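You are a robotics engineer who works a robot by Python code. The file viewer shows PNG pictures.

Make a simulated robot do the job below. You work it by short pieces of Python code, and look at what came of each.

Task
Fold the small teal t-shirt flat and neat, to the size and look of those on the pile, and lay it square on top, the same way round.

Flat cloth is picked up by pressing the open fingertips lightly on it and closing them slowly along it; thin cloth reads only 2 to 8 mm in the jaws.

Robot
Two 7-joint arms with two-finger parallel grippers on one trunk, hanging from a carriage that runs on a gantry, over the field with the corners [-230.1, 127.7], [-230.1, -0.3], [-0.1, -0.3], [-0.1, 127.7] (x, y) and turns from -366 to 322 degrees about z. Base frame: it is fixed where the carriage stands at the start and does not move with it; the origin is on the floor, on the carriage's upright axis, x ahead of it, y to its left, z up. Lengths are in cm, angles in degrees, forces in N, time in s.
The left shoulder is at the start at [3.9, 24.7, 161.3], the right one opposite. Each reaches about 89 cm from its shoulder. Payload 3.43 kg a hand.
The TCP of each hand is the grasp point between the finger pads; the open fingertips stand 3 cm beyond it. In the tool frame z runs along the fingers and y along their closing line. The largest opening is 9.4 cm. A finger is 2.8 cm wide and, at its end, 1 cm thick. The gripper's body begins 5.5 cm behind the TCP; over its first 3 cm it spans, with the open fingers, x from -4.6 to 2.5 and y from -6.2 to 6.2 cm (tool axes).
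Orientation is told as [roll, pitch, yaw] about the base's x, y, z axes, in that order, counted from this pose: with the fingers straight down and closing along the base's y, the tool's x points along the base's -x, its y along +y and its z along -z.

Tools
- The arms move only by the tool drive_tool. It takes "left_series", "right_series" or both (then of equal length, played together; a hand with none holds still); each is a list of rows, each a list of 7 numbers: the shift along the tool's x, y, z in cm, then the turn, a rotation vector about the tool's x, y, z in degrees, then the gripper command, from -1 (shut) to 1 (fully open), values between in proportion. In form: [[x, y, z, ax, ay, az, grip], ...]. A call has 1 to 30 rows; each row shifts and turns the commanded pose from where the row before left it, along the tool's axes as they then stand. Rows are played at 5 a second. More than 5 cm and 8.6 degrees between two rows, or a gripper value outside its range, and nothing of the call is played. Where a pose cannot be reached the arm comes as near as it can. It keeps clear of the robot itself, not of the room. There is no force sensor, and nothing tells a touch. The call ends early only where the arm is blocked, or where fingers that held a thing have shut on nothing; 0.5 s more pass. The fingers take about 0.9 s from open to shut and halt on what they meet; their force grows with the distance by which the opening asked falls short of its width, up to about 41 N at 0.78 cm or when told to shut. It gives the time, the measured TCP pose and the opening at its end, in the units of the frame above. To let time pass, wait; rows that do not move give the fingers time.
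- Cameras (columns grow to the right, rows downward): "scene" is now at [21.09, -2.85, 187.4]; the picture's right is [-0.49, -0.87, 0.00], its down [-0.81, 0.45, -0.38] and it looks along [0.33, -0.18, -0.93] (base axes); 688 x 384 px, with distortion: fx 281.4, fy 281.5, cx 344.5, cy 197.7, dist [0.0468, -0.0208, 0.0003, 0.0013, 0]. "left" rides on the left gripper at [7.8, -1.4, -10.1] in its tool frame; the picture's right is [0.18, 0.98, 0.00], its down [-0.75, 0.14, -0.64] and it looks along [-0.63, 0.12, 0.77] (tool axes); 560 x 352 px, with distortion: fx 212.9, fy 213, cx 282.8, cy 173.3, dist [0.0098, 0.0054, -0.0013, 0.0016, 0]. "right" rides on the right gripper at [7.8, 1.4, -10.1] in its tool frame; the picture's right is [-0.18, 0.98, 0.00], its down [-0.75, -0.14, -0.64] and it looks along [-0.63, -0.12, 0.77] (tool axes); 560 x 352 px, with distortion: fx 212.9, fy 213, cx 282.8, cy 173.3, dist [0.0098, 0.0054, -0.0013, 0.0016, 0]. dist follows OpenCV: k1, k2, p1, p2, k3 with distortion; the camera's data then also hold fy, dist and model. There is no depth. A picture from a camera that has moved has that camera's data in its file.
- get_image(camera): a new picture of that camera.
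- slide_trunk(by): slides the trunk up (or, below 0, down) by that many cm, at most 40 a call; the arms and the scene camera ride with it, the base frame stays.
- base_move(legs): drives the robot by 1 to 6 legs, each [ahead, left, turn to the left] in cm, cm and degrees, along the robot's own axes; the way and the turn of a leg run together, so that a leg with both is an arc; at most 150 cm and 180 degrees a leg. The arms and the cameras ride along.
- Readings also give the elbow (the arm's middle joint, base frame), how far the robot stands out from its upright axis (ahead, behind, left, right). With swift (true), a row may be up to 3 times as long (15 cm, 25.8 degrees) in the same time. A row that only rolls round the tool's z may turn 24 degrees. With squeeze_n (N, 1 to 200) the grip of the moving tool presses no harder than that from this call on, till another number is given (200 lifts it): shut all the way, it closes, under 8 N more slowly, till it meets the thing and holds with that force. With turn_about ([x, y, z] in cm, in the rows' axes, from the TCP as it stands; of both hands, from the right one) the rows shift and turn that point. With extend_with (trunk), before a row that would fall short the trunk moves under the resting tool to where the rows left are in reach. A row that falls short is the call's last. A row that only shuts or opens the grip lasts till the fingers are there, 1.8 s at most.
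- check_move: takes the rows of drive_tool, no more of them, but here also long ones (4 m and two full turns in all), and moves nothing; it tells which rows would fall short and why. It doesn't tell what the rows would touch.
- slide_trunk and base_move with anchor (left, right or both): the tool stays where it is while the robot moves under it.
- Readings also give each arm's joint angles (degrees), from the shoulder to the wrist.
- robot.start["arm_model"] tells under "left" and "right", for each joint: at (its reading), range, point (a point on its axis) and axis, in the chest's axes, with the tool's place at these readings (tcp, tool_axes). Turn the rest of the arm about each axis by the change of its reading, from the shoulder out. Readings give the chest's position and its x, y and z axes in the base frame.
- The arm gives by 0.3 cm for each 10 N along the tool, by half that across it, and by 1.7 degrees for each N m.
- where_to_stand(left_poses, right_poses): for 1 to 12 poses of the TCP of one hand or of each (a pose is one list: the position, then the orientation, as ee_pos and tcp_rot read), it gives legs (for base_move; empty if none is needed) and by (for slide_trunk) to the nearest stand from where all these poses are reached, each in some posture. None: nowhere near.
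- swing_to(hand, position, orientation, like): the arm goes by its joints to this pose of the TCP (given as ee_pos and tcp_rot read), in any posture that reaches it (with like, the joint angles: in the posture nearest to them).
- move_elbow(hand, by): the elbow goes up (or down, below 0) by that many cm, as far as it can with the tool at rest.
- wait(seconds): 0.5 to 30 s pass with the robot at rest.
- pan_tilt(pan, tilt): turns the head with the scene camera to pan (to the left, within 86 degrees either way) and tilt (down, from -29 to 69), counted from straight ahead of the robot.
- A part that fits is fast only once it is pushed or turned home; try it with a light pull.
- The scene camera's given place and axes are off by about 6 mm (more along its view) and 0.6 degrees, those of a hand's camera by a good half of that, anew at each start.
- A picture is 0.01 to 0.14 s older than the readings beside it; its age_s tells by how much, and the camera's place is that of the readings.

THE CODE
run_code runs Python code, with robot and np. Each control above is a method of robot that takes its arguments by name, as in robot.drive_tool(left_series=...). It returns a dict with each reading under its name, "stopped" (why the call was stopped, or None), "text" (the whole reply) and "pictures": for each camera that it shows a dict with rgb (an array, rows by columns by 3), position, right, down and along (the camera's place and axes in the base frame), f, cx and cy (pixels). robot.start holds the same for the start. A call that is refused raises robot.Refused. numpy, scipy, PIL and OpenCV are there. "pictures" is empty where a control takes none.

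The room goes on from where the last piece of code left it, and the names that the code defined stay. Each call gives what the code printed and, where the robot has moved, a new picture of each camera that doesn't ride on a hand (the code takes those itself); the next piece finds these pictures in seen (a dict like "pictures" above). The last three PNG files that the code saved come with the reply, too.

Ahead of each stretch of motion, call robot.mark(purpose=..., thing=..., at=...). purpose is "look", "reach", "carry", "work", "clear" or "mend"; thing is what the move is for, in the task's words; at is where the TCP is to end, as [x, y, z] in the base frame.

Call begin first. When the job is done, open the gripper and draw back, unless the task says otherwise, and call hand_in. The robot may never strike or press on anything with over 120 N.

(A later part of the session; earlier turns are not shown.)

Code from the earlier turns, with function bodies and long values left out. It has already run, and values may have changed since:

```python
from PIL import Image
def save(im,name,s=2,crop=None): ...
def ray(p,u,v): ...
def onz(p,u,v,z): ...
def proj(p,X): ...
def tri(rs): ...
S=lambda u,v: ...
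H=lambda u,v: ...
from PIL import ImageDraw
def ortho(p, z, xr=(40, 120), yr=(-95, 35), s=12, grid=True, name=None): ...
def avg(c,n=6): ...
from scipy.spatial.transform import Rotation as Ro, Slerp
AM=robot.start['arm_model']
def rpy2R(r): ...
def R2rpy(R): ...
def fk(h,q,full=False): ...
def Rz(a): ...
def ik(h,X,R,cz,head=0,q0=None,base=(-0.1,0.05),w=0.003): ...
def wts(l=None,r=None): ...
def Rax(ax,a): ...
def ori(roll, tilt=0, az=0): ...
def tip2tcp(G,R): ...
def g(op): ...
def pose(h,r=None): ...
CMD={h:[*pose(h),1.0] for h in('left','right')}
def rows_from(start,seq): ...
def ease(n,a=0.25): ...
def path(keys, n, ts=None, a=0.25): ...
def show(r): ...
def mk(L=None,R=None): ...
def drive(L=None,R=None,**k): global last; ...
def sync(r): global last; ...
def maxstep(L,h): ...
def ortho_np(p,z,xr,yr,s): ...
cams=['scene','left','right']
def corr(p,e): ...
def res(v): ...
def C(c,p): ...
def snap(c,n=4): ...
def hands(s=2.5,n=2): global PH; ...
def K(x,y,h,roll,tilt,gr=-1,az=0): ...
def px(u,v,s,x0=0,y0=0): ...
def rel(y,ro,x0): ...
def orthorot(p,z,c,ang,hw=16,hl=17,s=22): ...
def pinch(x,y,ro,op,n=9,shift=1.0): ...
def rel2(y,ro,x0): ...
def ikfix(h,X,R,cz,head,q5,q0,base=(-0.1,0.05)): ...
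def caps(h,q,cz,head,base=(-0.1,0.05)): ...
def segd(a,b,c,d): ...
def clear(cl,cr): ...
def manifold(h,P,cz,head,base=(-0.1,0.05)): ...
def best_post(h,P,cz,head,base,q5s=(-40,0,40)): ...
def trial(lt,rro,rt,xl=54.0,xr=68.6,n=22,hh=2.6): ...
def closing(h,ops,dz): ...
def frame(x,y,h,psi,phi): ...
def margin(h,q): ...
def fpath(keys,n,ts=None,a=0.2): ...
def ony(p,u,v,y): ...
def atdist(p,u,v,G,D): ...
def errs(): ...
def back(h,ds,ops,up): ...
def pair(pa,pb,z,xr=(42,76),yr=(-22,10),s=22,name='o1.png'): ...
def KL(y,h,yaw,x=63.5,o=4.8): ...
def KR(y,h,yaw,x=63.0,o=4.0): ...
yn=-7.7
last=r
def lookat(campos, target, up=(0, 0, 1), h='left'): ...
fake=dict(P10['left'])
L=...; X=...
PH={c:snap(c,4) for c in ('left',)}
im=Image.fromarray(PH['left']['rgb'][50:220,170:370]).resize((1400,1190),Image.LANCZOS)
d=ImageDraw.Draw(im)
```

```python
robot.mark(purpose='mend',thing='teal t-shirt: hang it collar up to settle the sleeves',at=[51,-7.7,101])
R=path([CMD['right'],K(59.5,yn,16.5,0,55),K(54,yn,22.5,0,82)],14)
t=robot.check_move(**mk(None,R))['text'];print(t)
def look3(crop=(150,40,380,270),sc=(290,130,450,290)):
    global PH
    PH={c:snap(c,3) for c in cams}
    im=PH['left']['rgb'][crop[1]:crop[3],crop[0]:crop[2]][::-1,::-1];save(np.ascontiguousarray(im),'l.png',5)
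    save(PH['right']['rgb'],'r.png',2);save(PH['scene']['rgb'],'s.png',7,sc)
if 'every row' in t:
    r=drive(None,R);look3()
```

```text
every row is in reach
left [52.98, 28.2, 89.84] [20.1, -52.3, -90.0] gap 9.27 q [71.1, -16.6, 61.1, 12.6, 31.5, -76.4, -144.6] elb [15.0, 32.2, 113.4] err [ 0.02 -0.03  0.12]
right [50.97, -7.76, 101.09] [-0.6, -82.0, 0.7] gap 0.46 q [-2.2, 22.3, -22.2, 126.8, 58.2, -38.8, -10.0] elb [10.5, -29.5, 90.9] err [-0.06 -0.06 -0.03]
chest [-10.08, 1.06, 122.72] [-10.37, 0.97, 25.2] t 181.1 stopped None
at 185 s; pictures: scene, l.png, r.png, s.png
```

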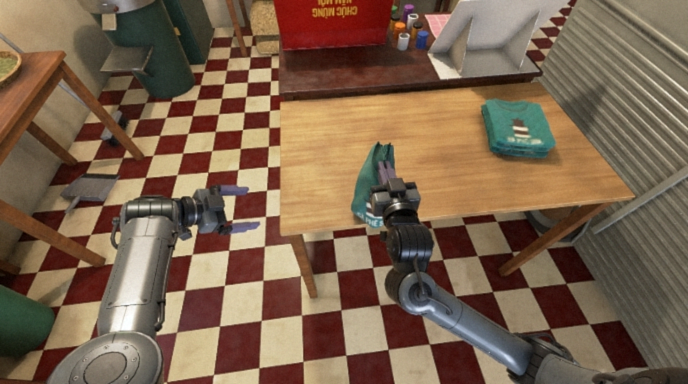

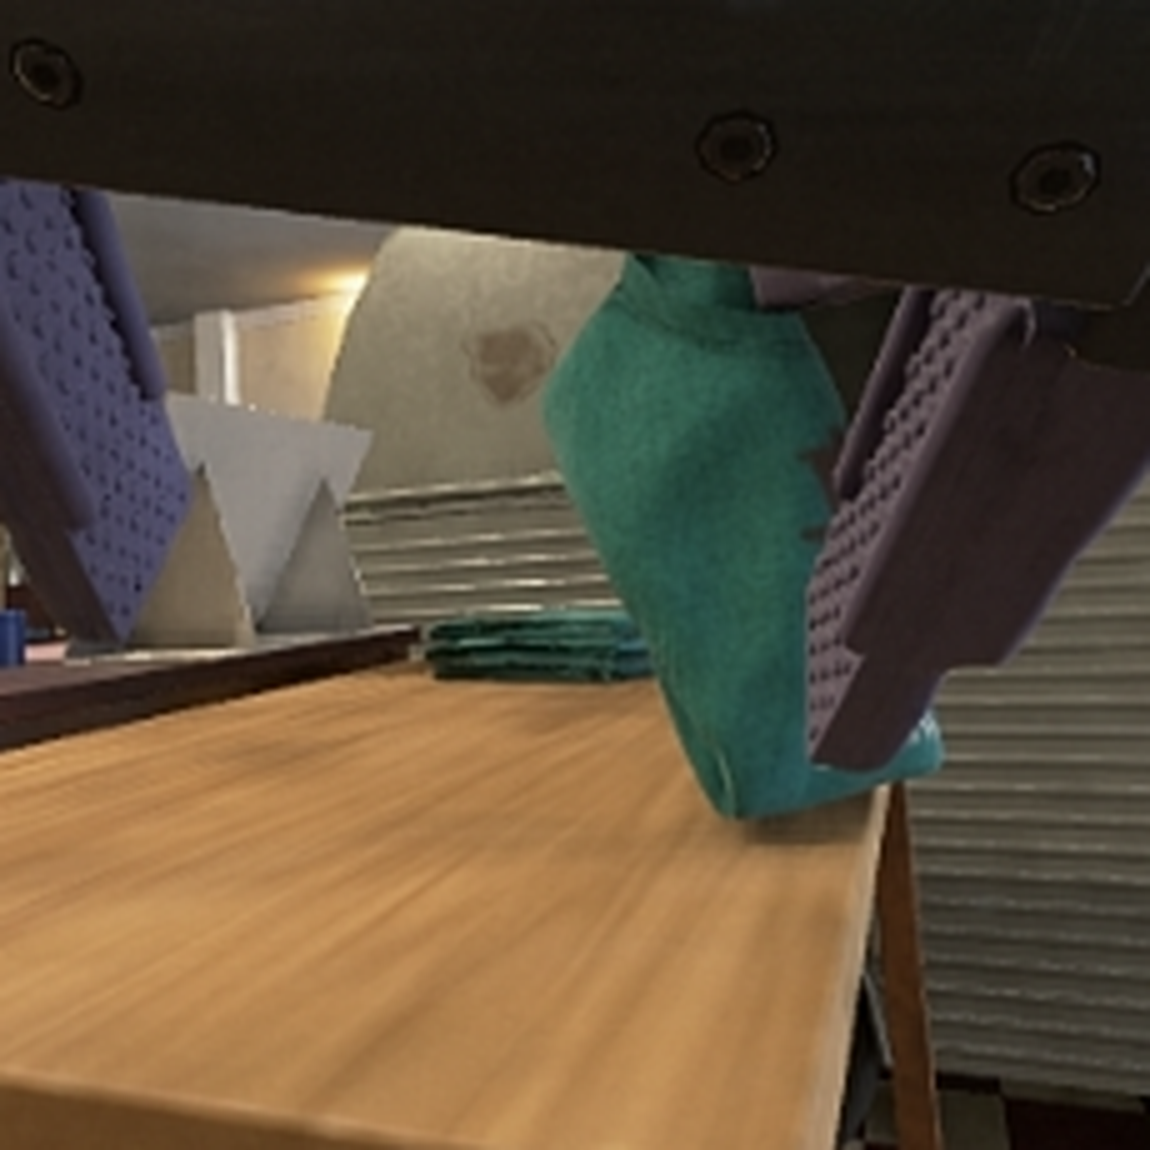

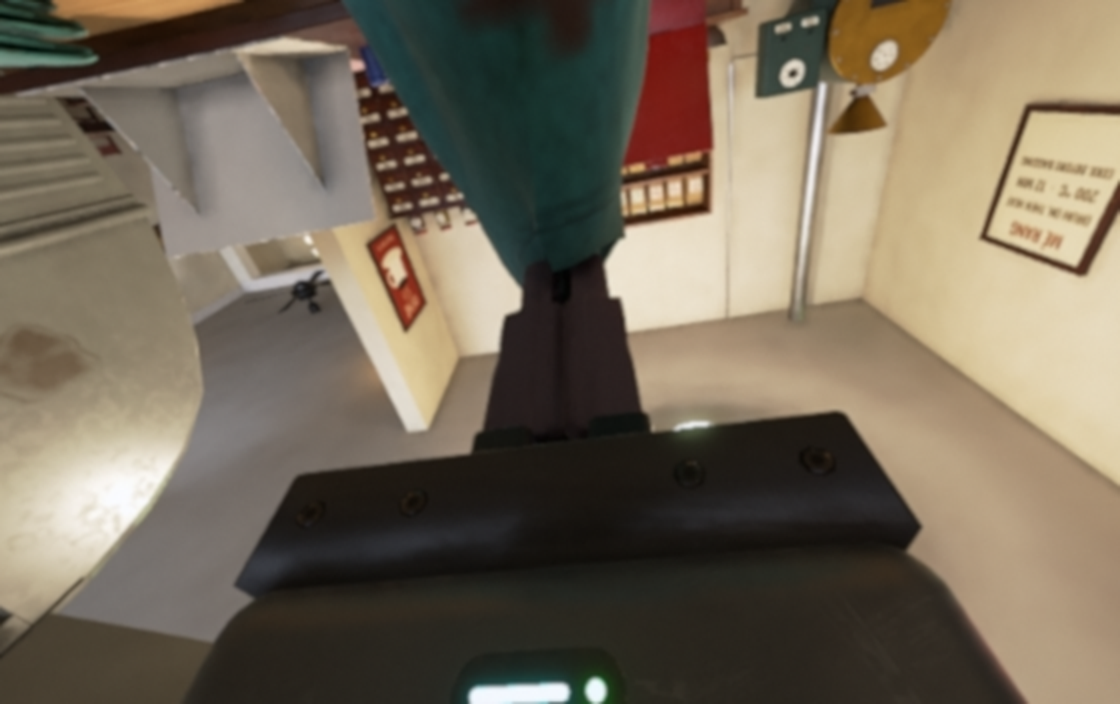

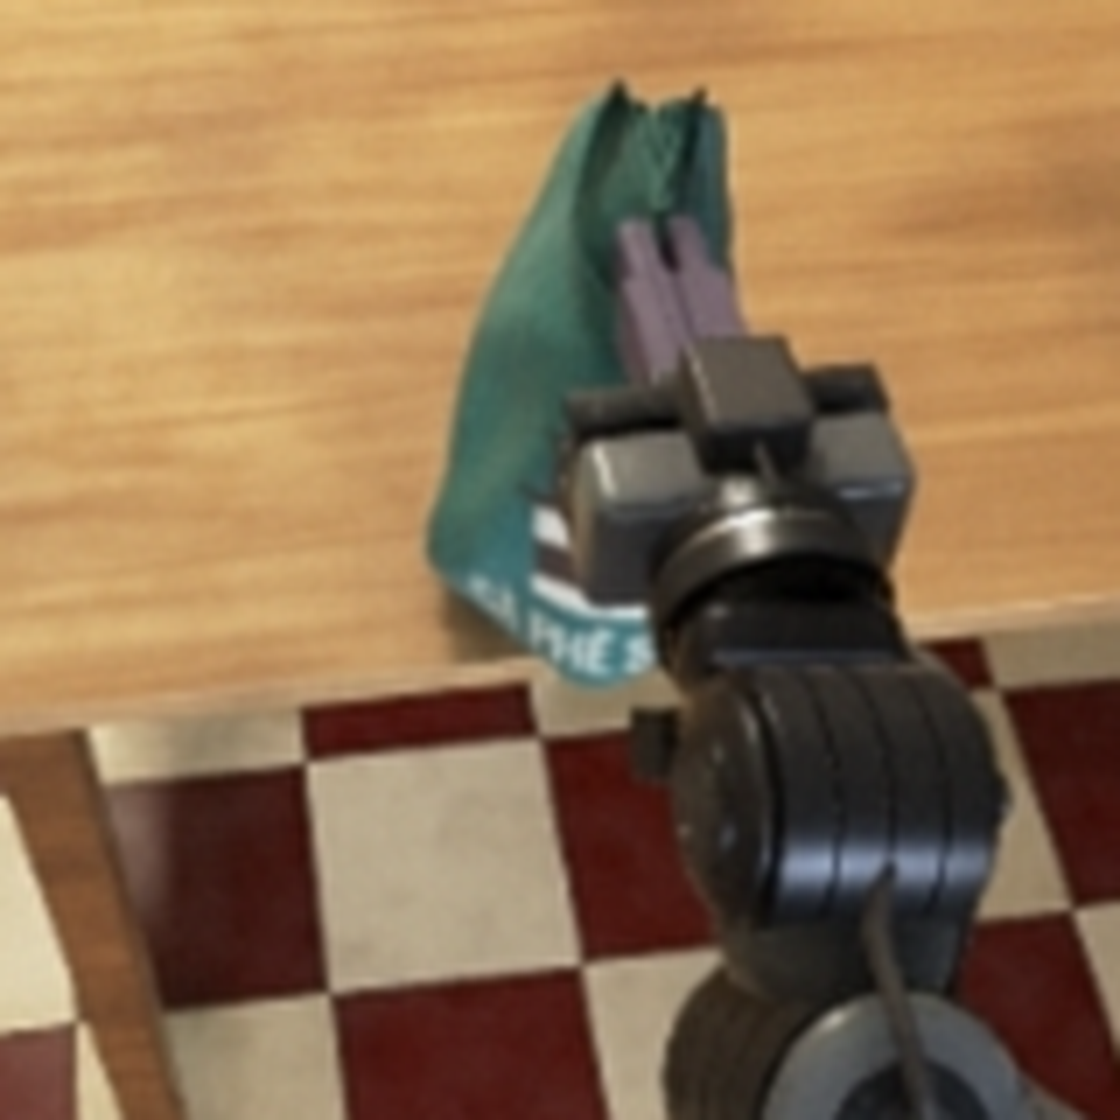

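```python
robot.mark(purpose='mend',thing='teal t-shirt: lay the packet flat again',at=[69.3,-7.7,81.6])
R=path([CMD['right'],K(51,yn,21.2,0,80),K(56,yn,17.6,0,62),K(62,yn,12.5,0,42),K(66.5,yn,7.5,0,25)],24,ts=[0,3.5,9.7,17.5,24.2],a=0.15)
t=robot.check_move(**mk(None,R))['text'];print(t)
if 'every row' in t:
    r=drive(None,R);look3()
```

```text
every row is in reach
left [53.01, 28.19, 89.85] [20.2, -52.3, -90.0] gap 9.27 q [71.1, -16.6, 61.1, 12.6, 31.3, -76.3, -144.5] elb [15.0, 32.2, 113.4] err [ 0.05 -0.04  0.13]
right [65.21, -7.66, 88.44] [0.1, -24.9, -0.1] gap 0.46 q [32.2, 8.2, 1.0, 78.0, 40.1, -86.4, -19.2] elb [24.6, -15.2, 96.1] err [-0.02  0.04  0.02]
chest [-10.06, 1.06, 122.77] [-10.37, 0.97, 25.2] t 189.9 stopped None
at 190 s; pictures: scene, l.png, r.png, s.png
```

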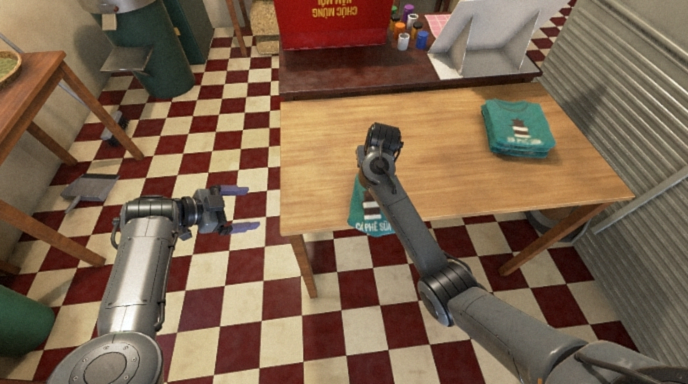

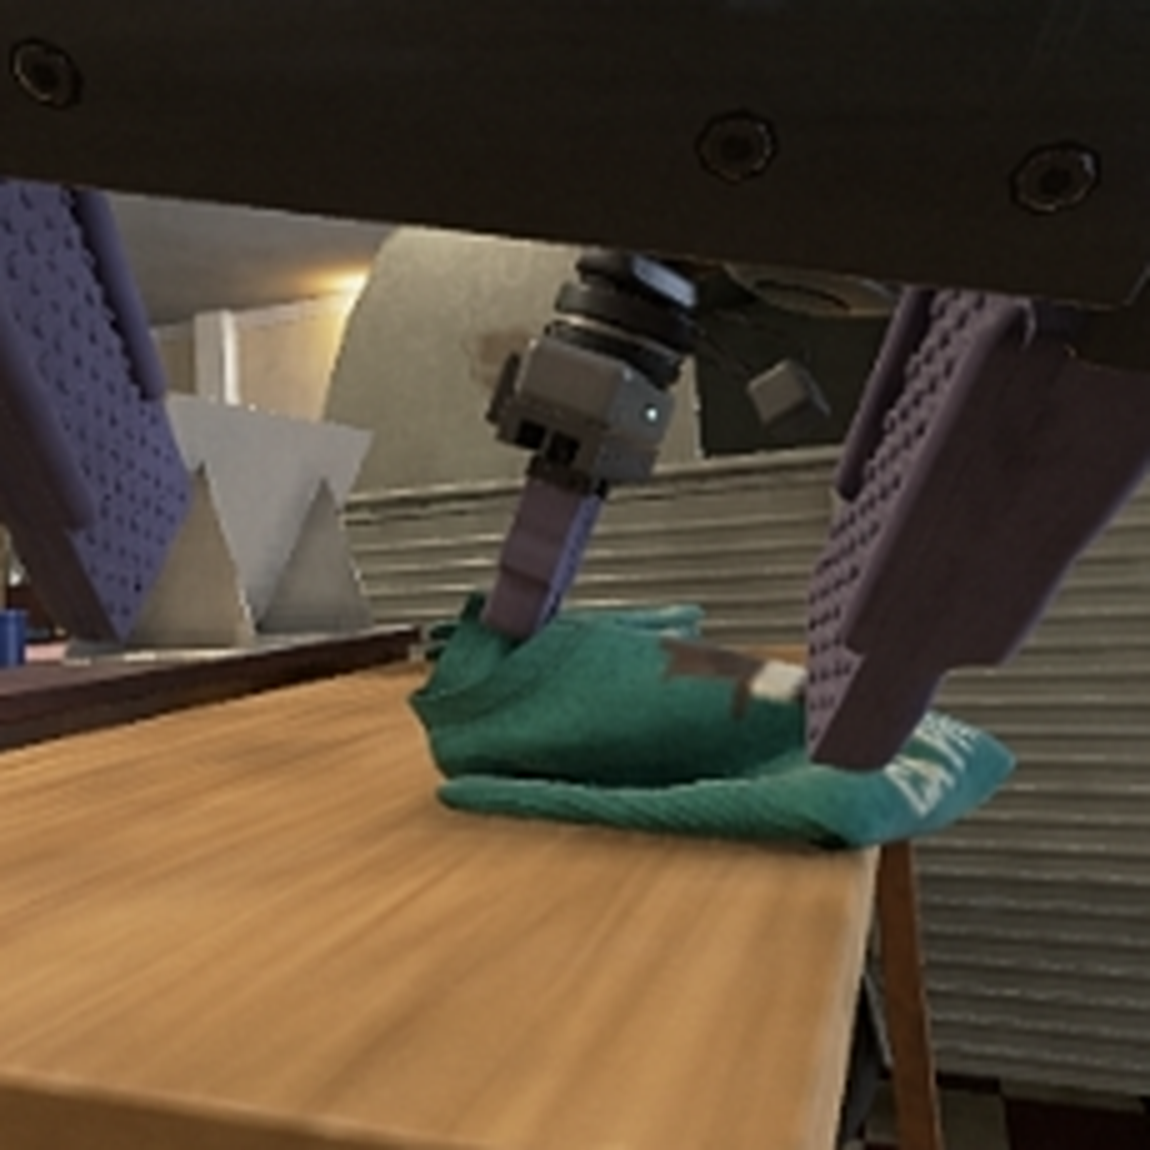

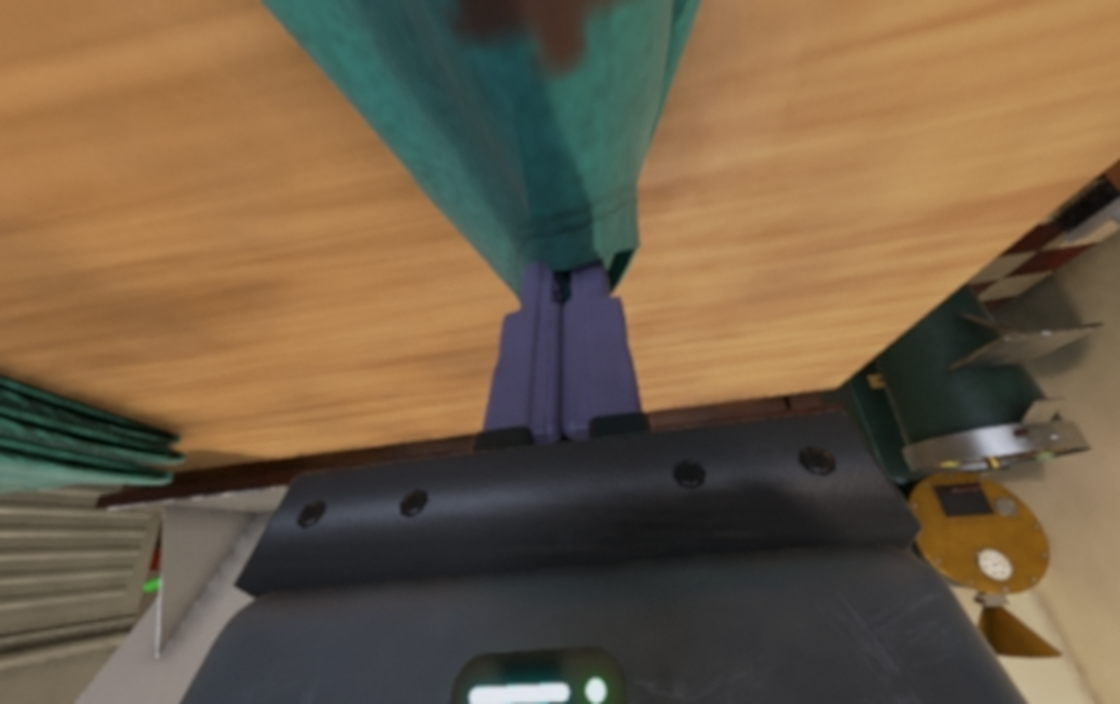

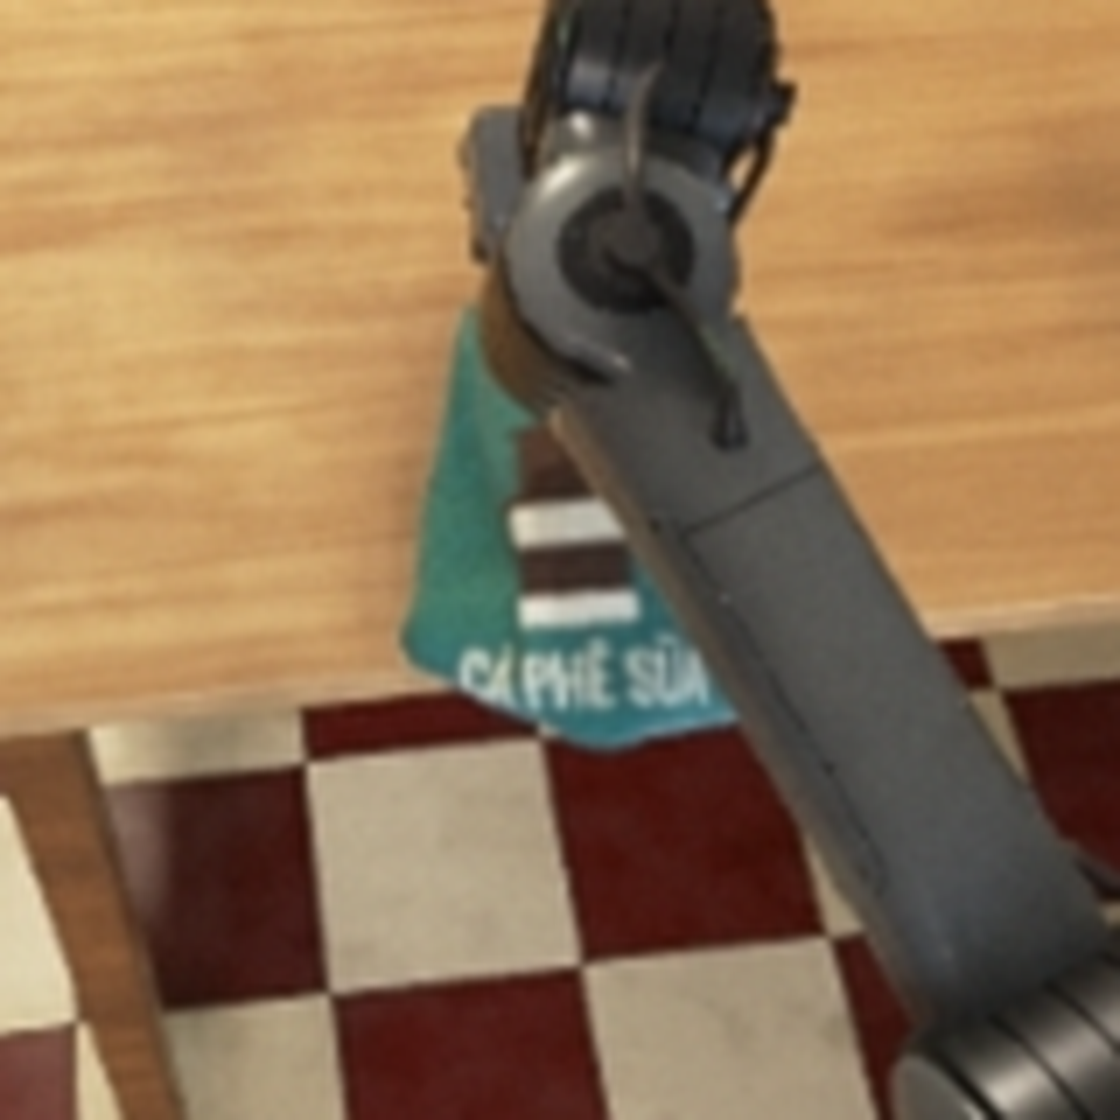

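```python
look3()
print(CMD['right'])
show(last) if 'last' in globals() else None
```

```text
[array([65.23214521, -7.7       , 88.41892336]), array([[-0.90630779,  0.        ,  0.42261826],
       [ 0.        ,  1.        ,  0.        ],
       [-0.42261826,  0.        , -0.90630779]]), -1.0]
left [53.01, 28.19, 89.85] [20.2, -52.3, -90.0] gap 9.27 q [71.1, -16.6, 61.1, 12.6, 31.3, -76.3, -144.5] elb [15.0, 32.2, 113.4] err [ 0.05 -0.04  0.13]
right [65.21, -7.66, 88.44] [0.1, -24.9, -0.1] gap 0.46 q [32.2, 8.2, 1.0, 78.0, 40.1, -86.4, -19.2] elb [24.6, -15.2, 96.1] err [-0.02  0.04  0.02]
chest [-10.06, 1.06, 122.77] [-10.37, 0.97, 25.2] t 189.9 stopped None
at 190 s; pictures: l.png, r.png, s.png
```

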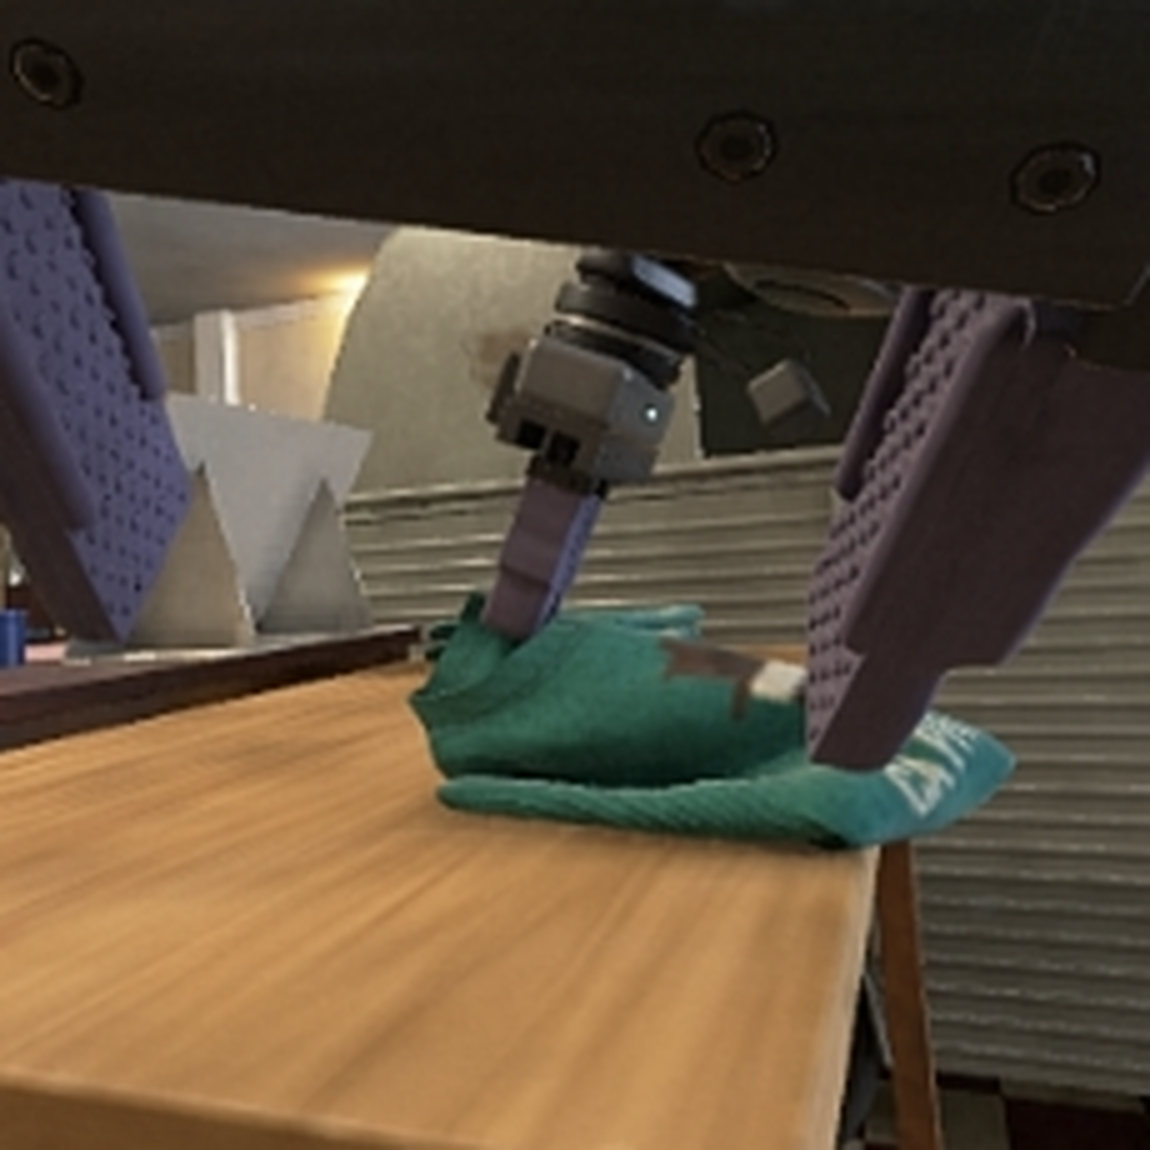

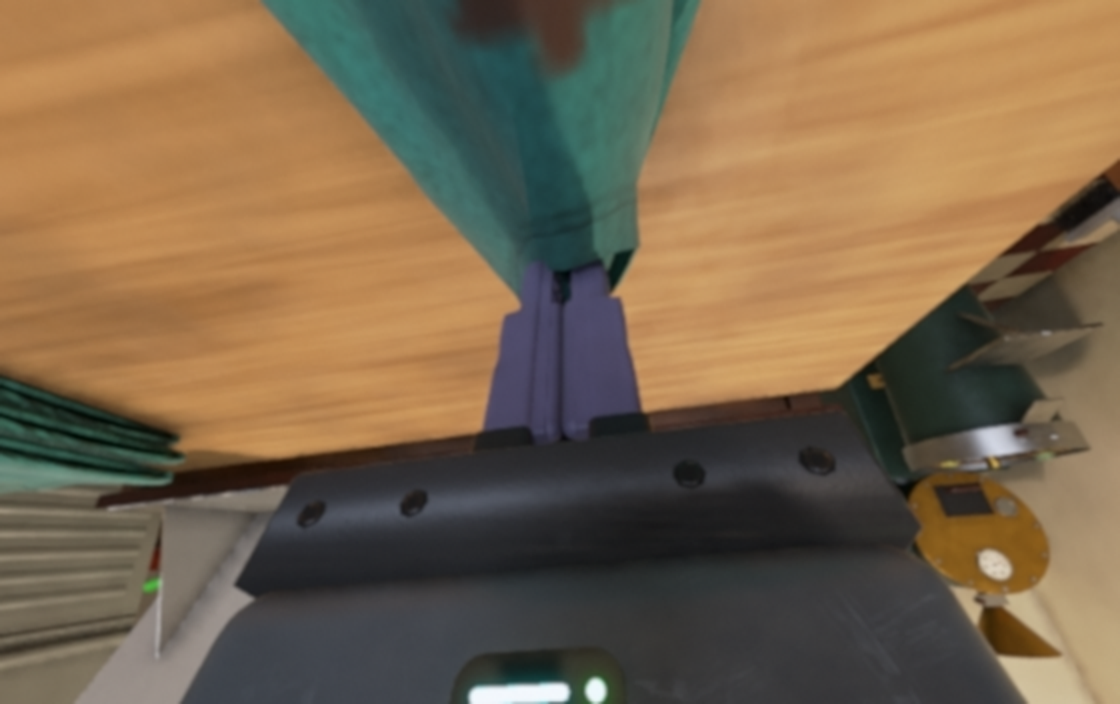

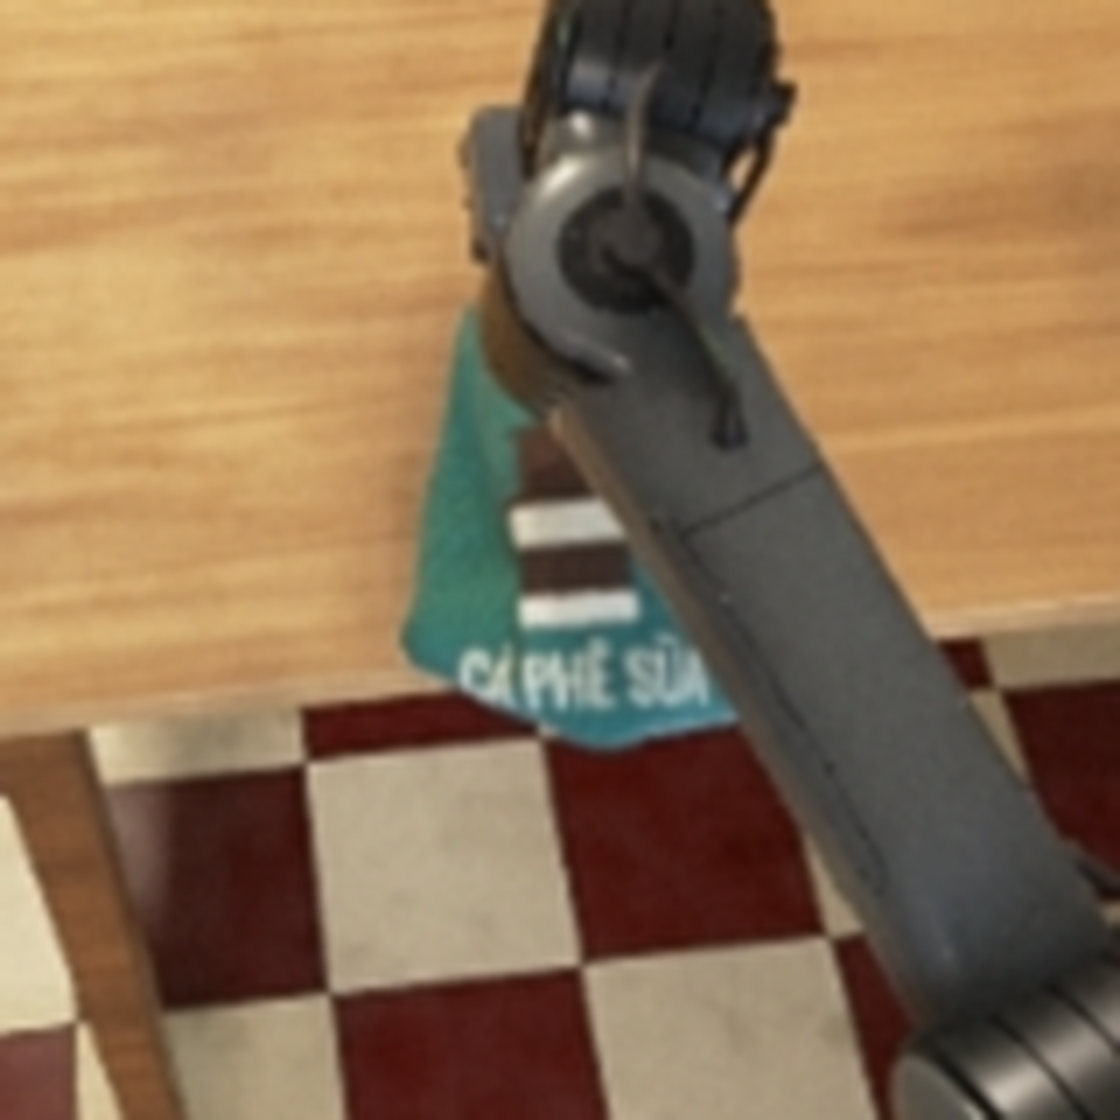

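```python
R_=path([CMD['right'],K(69.0,yn,4.8,0,15),K(70.5,yn,2.8,0,8)],7)
print(maxstep(R_,'right')); print(robot.check_move(**mk(None,R_))['text'][:200])
robot.mark(purpose='mend',thing='small teal t-shirt',at=[float(v) for v in R_[-1][0]])
drive(None,R_)
look3()
```

```text
(np.float64(1.42), np.float64(3.47))
every row is in reach
left [52.99, 28.18, 89.84] [20.2, -52.3, -90.0] gap 9.27 q [71.1, -16.6, 61.1, 12.6, 31.3, -76.3, -144.5] elb [15.0, 32.2, 113.4] err [ 0.03 -0.05  0.12]
right [70.0, -7.71, 84.02] [-0.1, -8.1, 0.0] gap 0.46 q [53.1, 8.4, 8.2, 37.9, 28.7, -82.7, -15.4] elb [32.2, -12.3, 105.2] err [-0.08 -0.01  0.05]
chest [-10.07, 1.05, 122.77] [-10.37, 0.97, 25.2] t 192.2 stopped None
at 198 s; pictures: scene, l.png, r.png, s.png
```

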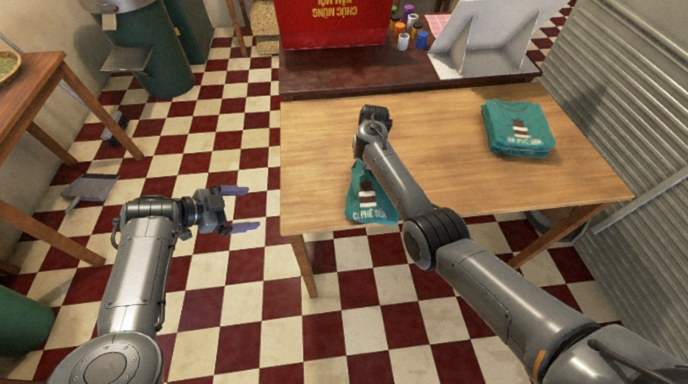

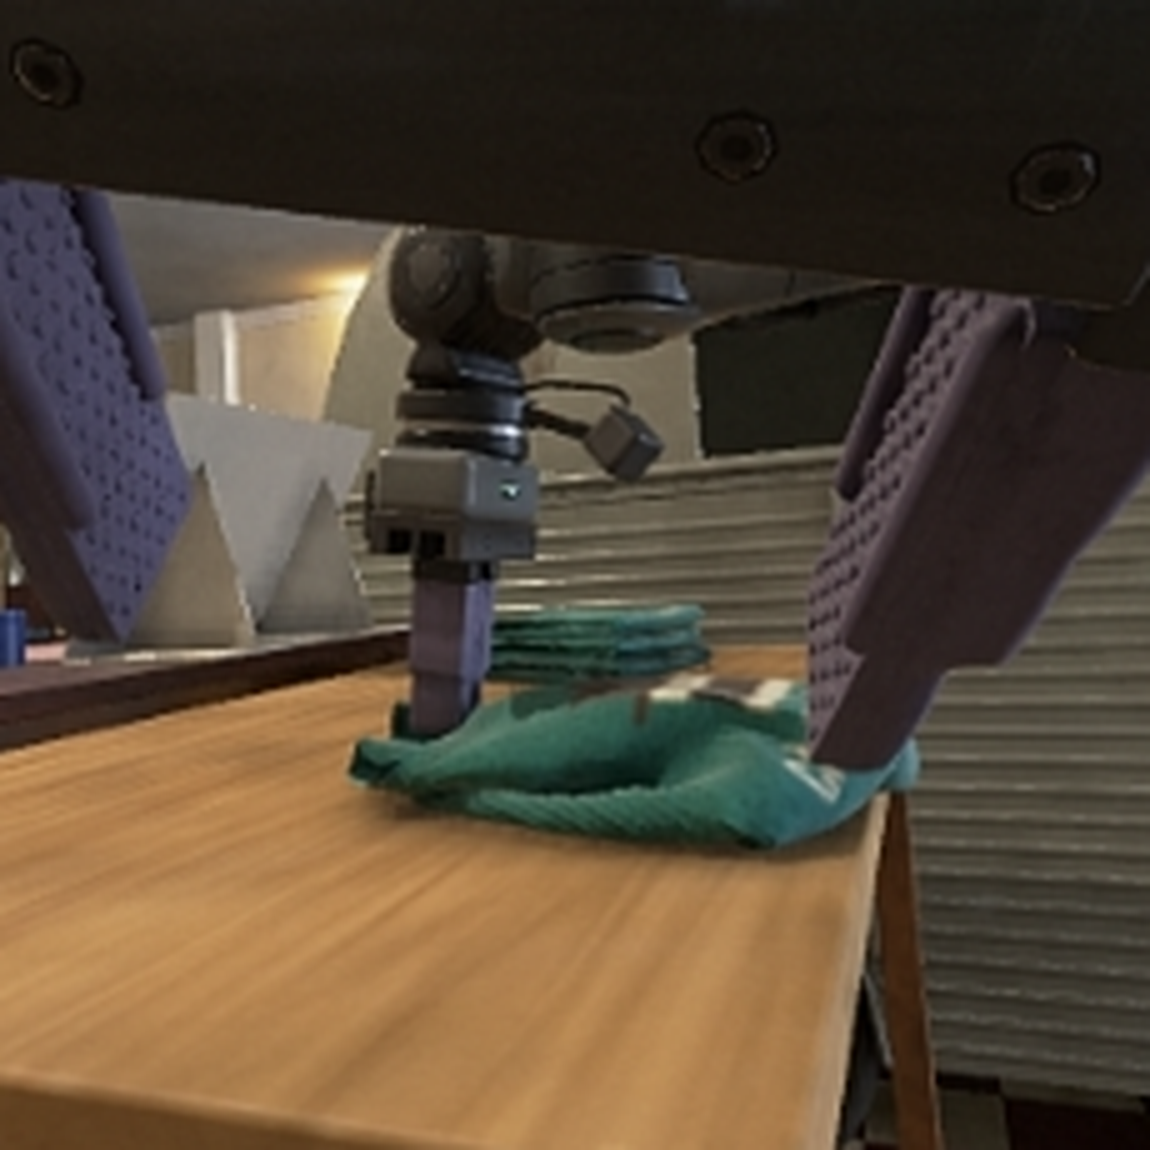

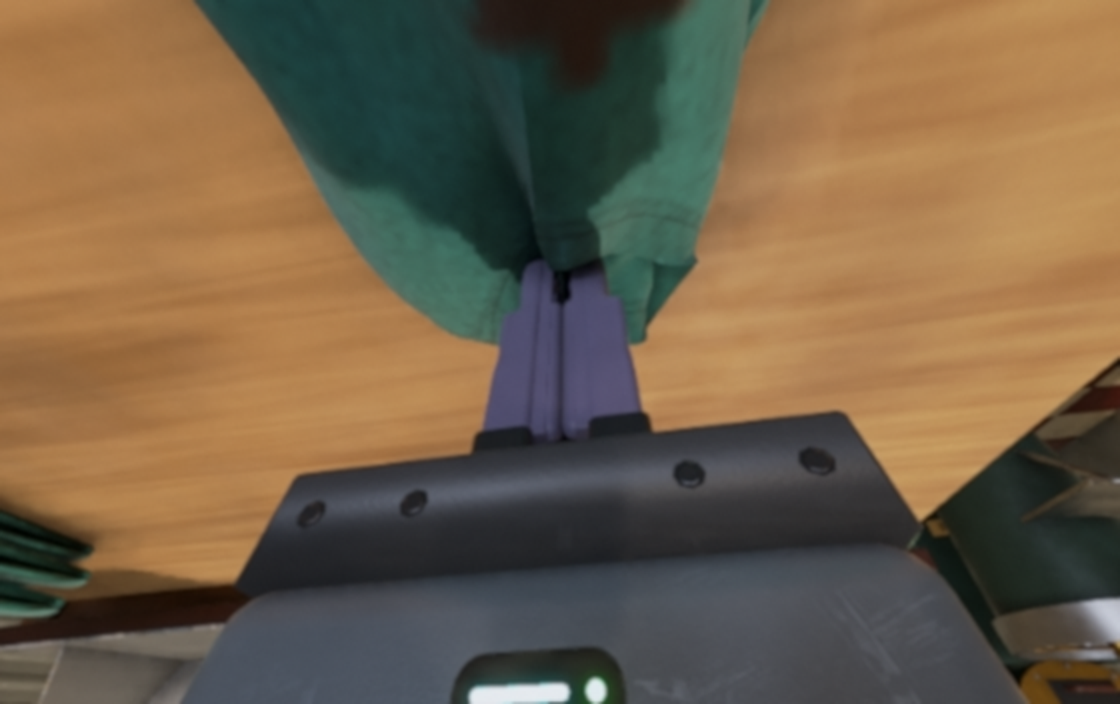

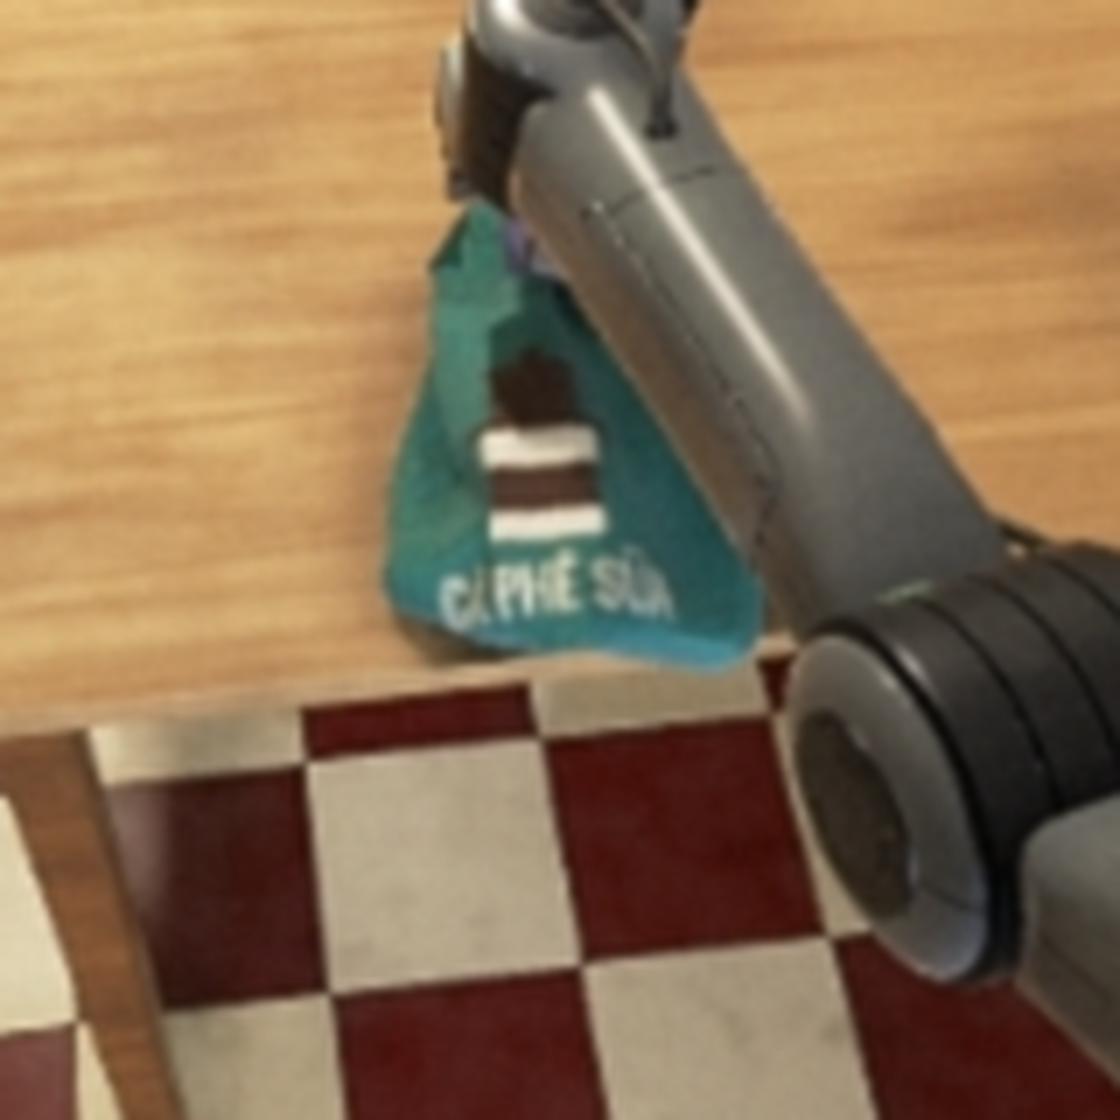

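```python
R1=[K(70.5,yn,2.6,0,8,g(2.0)),K(70.5,yn,2.4,0,8,g(3.5)),K(70.5,yn,2.2,0,8,g(5.0)),K(70.5,yn,2.1,0,8,g(6.0)),K(70.5,yn,2.2,0,8,g(6.0)),K(70.5,yn,2.5,0,8,g(6.0))]
R2=path([R1[-1],K(69.5,yn,9,0,6,g(6.5)),K(62,yn,16,0,2,g(9)),K(55,yn,18,0,0,1)],10)
R_=R1+R2
print(maxstep(R_,'right')); t=robot.check_move(**mk(None,R_))['text']; print(t[:400])
if 'every row' in t:
    robot.mark(purpose='clear',thing='small teal t-shirt',at=[float(v) for v in R_[-1][0]])
    drive(None,R_)
    look3()
```

```text
(np.float64(4.18), np.float64(1.49))
right hand would fall short: row 12, 13, 14, 15 (row 12: the arm would meet the robot's body; short by 2.0 cm and 1.0 degrees; another posture of the arm reaches the last pose; with extend_with the robot looks for a place from which the rows are in reach)
at 202 s; pictures: scene
```

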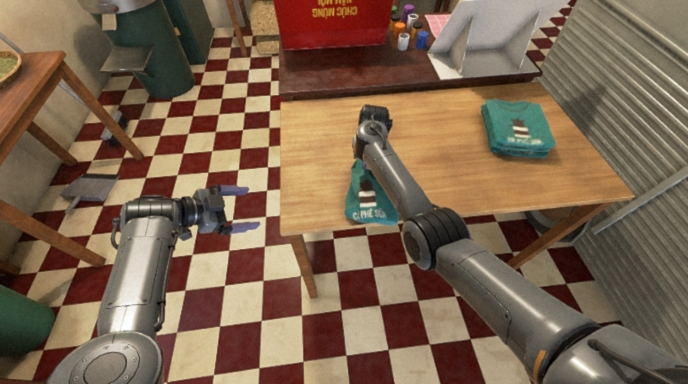

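```python
pl=snap('left',8); pr=snap('right',8); ps=snap('scene',8)
print(pl['position'],pr['position'],ps['position'])
import cv2
from PIL import Image
def crop(p,x0,y0,x1,y1,s,name,gam=0.75):
    im=np.asarray(p['rgb']).astype(np.float32)[y0:y1,x0:x1]
    im=255*(np.clip(im,0,255)/255)**gam
    im=cv2.resize(im,None,fx=s,fy=s,interpolation=cv2.INTER_CUBIC)
    Image.fromarray(np.clip(im,0,255).astype(np.uint8)).save(name)
u=proj(pl,np.array([62,-3,80.]));print(u)
im=np.asarray(pl['rgb'])
Image.fromarray(np.clip(im,0,255).astype(np.uint8)).save('l0.png')
```

```text
[48.01672569 39.92505883 88.95196219] [60.51950562 -6.28663982 92.98913861] [ 11.45686843   6.93137391 151.64802054]
[[263.27485146 113.15598859]]
at 221 s; pictures: l0.png
```

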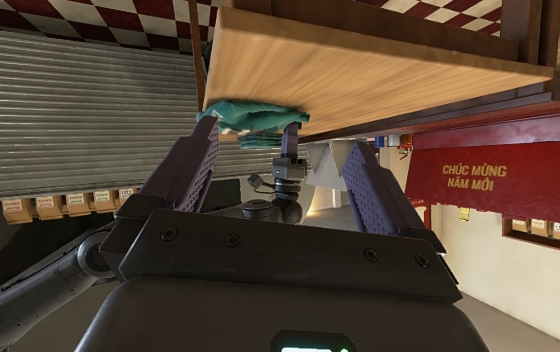

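```python
def cropg(p,x0,y0,x1,y1,s,name,gam=0.7,flip=False):
    im=np.asarray(p['rgb']).astype(np.float32)[y0:y1,x0:x1]
    if flip: im=im[::-1,::-1]
    im=255*(np.clip(im,0,255)/255)**gam
    im=cv2.resize(np.ascontiguousarray(im),None,fx=s,fy=s,interpolation=cv2.INTER_LANCZOS4)
    Image.fromarray(np.clip(im,0,255).astype(np.uint8)).save(name)
cropg(pl,190,85,320,150,10,'l.png',flip=True)
ortho(ps,80.0,(45,80),(-25,10),25,name='s.png')
```

```text
at 221 s; pictures: l.png, s.png
```

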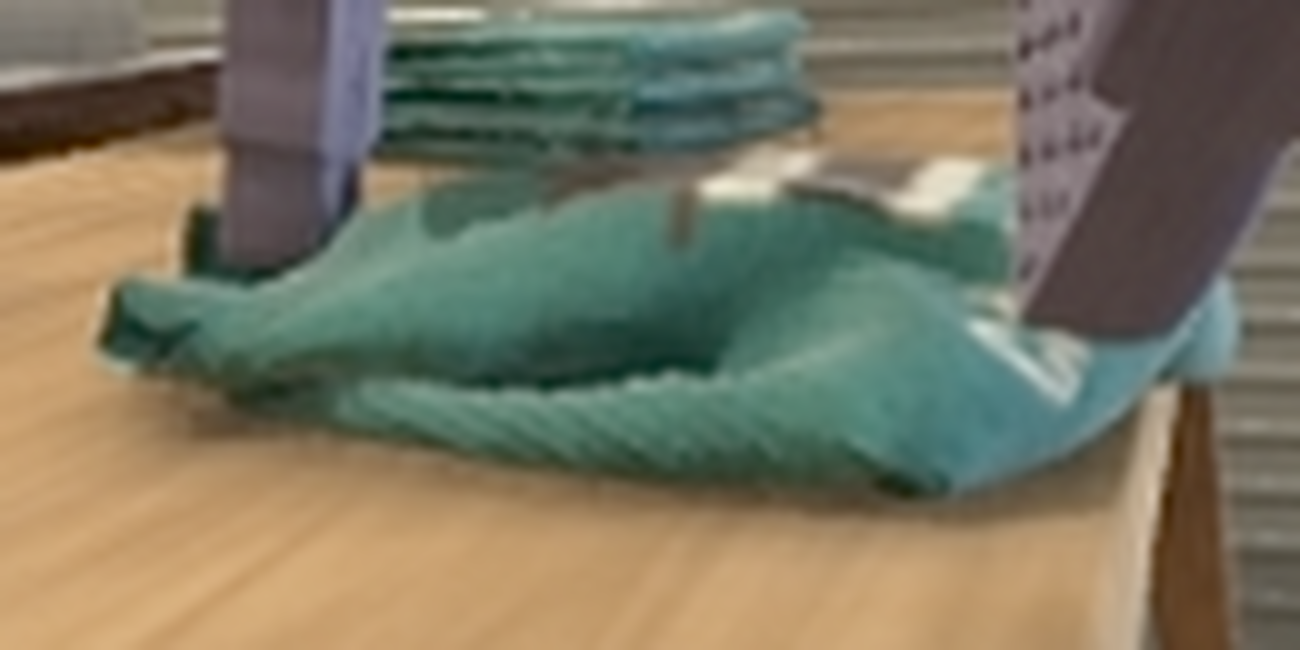

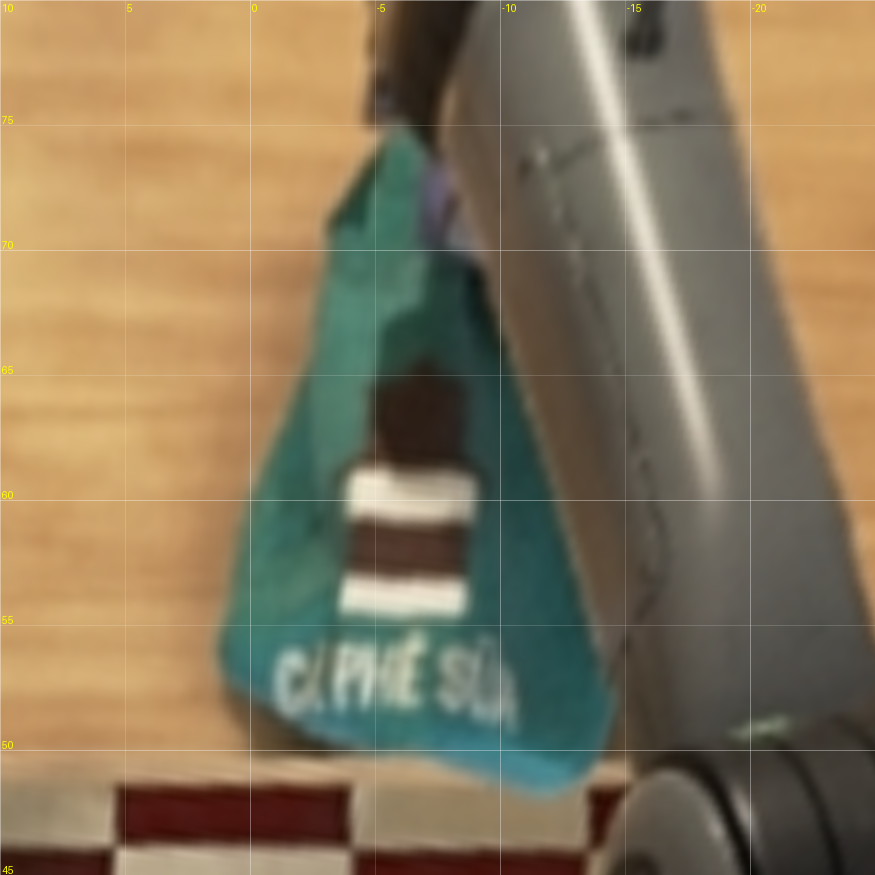

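```python
print(last.keys())
B0=np.array([-10.37,0.97]);H0=25.2;B1=np.array([-0.4,0.0]);H1=-3.0
def xf(k,Ba,Ha,Bb,Hb):
    # pose k in the frame with base (Ba,Ha) -> same arm posture with base (Bb,Hb)
    Rr=Ro.from_euler('z',Hb-Ha,degrees=True).as_matrix()
    X=Rr@(np.array(k[0])-np.array([*Ba,0]))+np.array([*Bb,0])
    return (X,Rr@k[1],k[2])
hov=K(58,9,12,0,15,g(8.0),-15)
k0=xf(hov,B1,H1,B0,H0);print(k0[0])
L_=path([CMD['left'],k0],18)
print(maxstep(L_,'left'));print(robot.check_move(**mk(L_,None))['text'][:400])
```

```text
dict_keys(['stopped', 'text', 'clock', 'left_ee_pos', 'left_tcp_rot', 'left_finger_gap', 'left_joint angles', 'left_elbow', 'right_ee_pos', 'right_tcp_rot', 'right_finger_gap', 'right_joint angles', 'right_elbow', "right joints allow a turn about the tool's z of", 'trunk travel left (down, up)', 'robot x, y, heading', 'stands out', 'chest position', 'chest axes', 'head pan, tilt', 'pictures'])
[36.08922243 36.32139107 93.09777748]
(np.float64(1.31), np.float64(7.61))
left hand would fall short: row 4, 5, 6, 7, 8, 9, 10, 11, 12, 13, 15 (row 4: joint 2, 7 at its end (1 is at the shoulder); short by 0.5 cm and 3.0 degrees; another posture of the arm reaches the last pose; with extend_with the robot looks for a place from which the rows are in reach)
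at 224 s; pictures: scene
```

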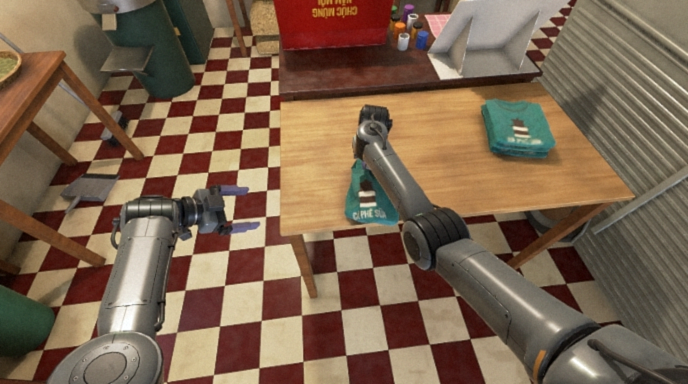

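```python
print(AM['left']['range'])
cz=122.77
qa=np.array(last['left_joint angles'])
for q0 in ([53,-8,-8,38,-28,-82,15],[55,5,10,40,0,-80,0],qa):
    q,e1,e2=ik('left',k0[0],k0[1],cz,H0,q0,base=(-10.07,1.05));print(q.round(1),round(e1,2),round(e2,2))
def fkw(h,q,cz,head,base):
    x,r=fk(h,q);return Rz(head)@x+np.array([base[0],base[1],cz]),Rz(head)@r
qb=ik('left',k0[0],k0[1],cz,H0,[55,5,10,40,0,-80,0],base=(-10.07,1.05))[0]
keys=[CMD['left']]+[(*fkw('left',qa+(qb-qa)*t,cz,H0,(-10.07,1.05)),1) for t in (0.25,0.5,0.75)]+[k0]
for k in keys: print(k[0].round(1),k[1][:,2].round(2))
L_=path(keys,20)
print(maxstep(L_,'left'));print(robot.check_move(**mk(L_,None))['text'][:400])
```

```text
[[-66.0, 170.0], [-23.0, 147.0], [-147.0, 147.0], [2.0, 144.0], [-84.0, 84.0], [-115.0, 115.0], [-172.0, 172.0]]
[  25.2  -10.8   -4.    97.6  -20.3 -109.8   28.5] 0.0 0.0
[  25.6   -5.   -13.1   98.2    2.1 -109.3   15.2] 0.0 0.0
[  34.2    6.8  -34.9   93.9   53.4 -114.   -15.1] 0.01 0.01
[53.  28.2 89.7] [ 0.35 -0.74 -0.57]
[48.4 42.8 85.6] [ 0.38 -0.52 -0.77]
[43.8 49.3 87.2] [ 0.34 -0.29 -0.9 ]
[40.5 46.4 90.7] [ 0.28 -0.08 -0.96]
[36.1 36.3 93.1] [ 0.25  0.06 -0.97]
(np.float64(3.63), np.float64(9.57))
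left hand would fall short: row 16, 17, 18, 19, 20 (row 16: the arm would meet the robot's body; short by 2.3 cm and 4.0 degrees; another posture of the arm reaches the last pose; with extend_with the robot looks for a place from which the rows are in reach)
at 224 s; pictures: scene
```

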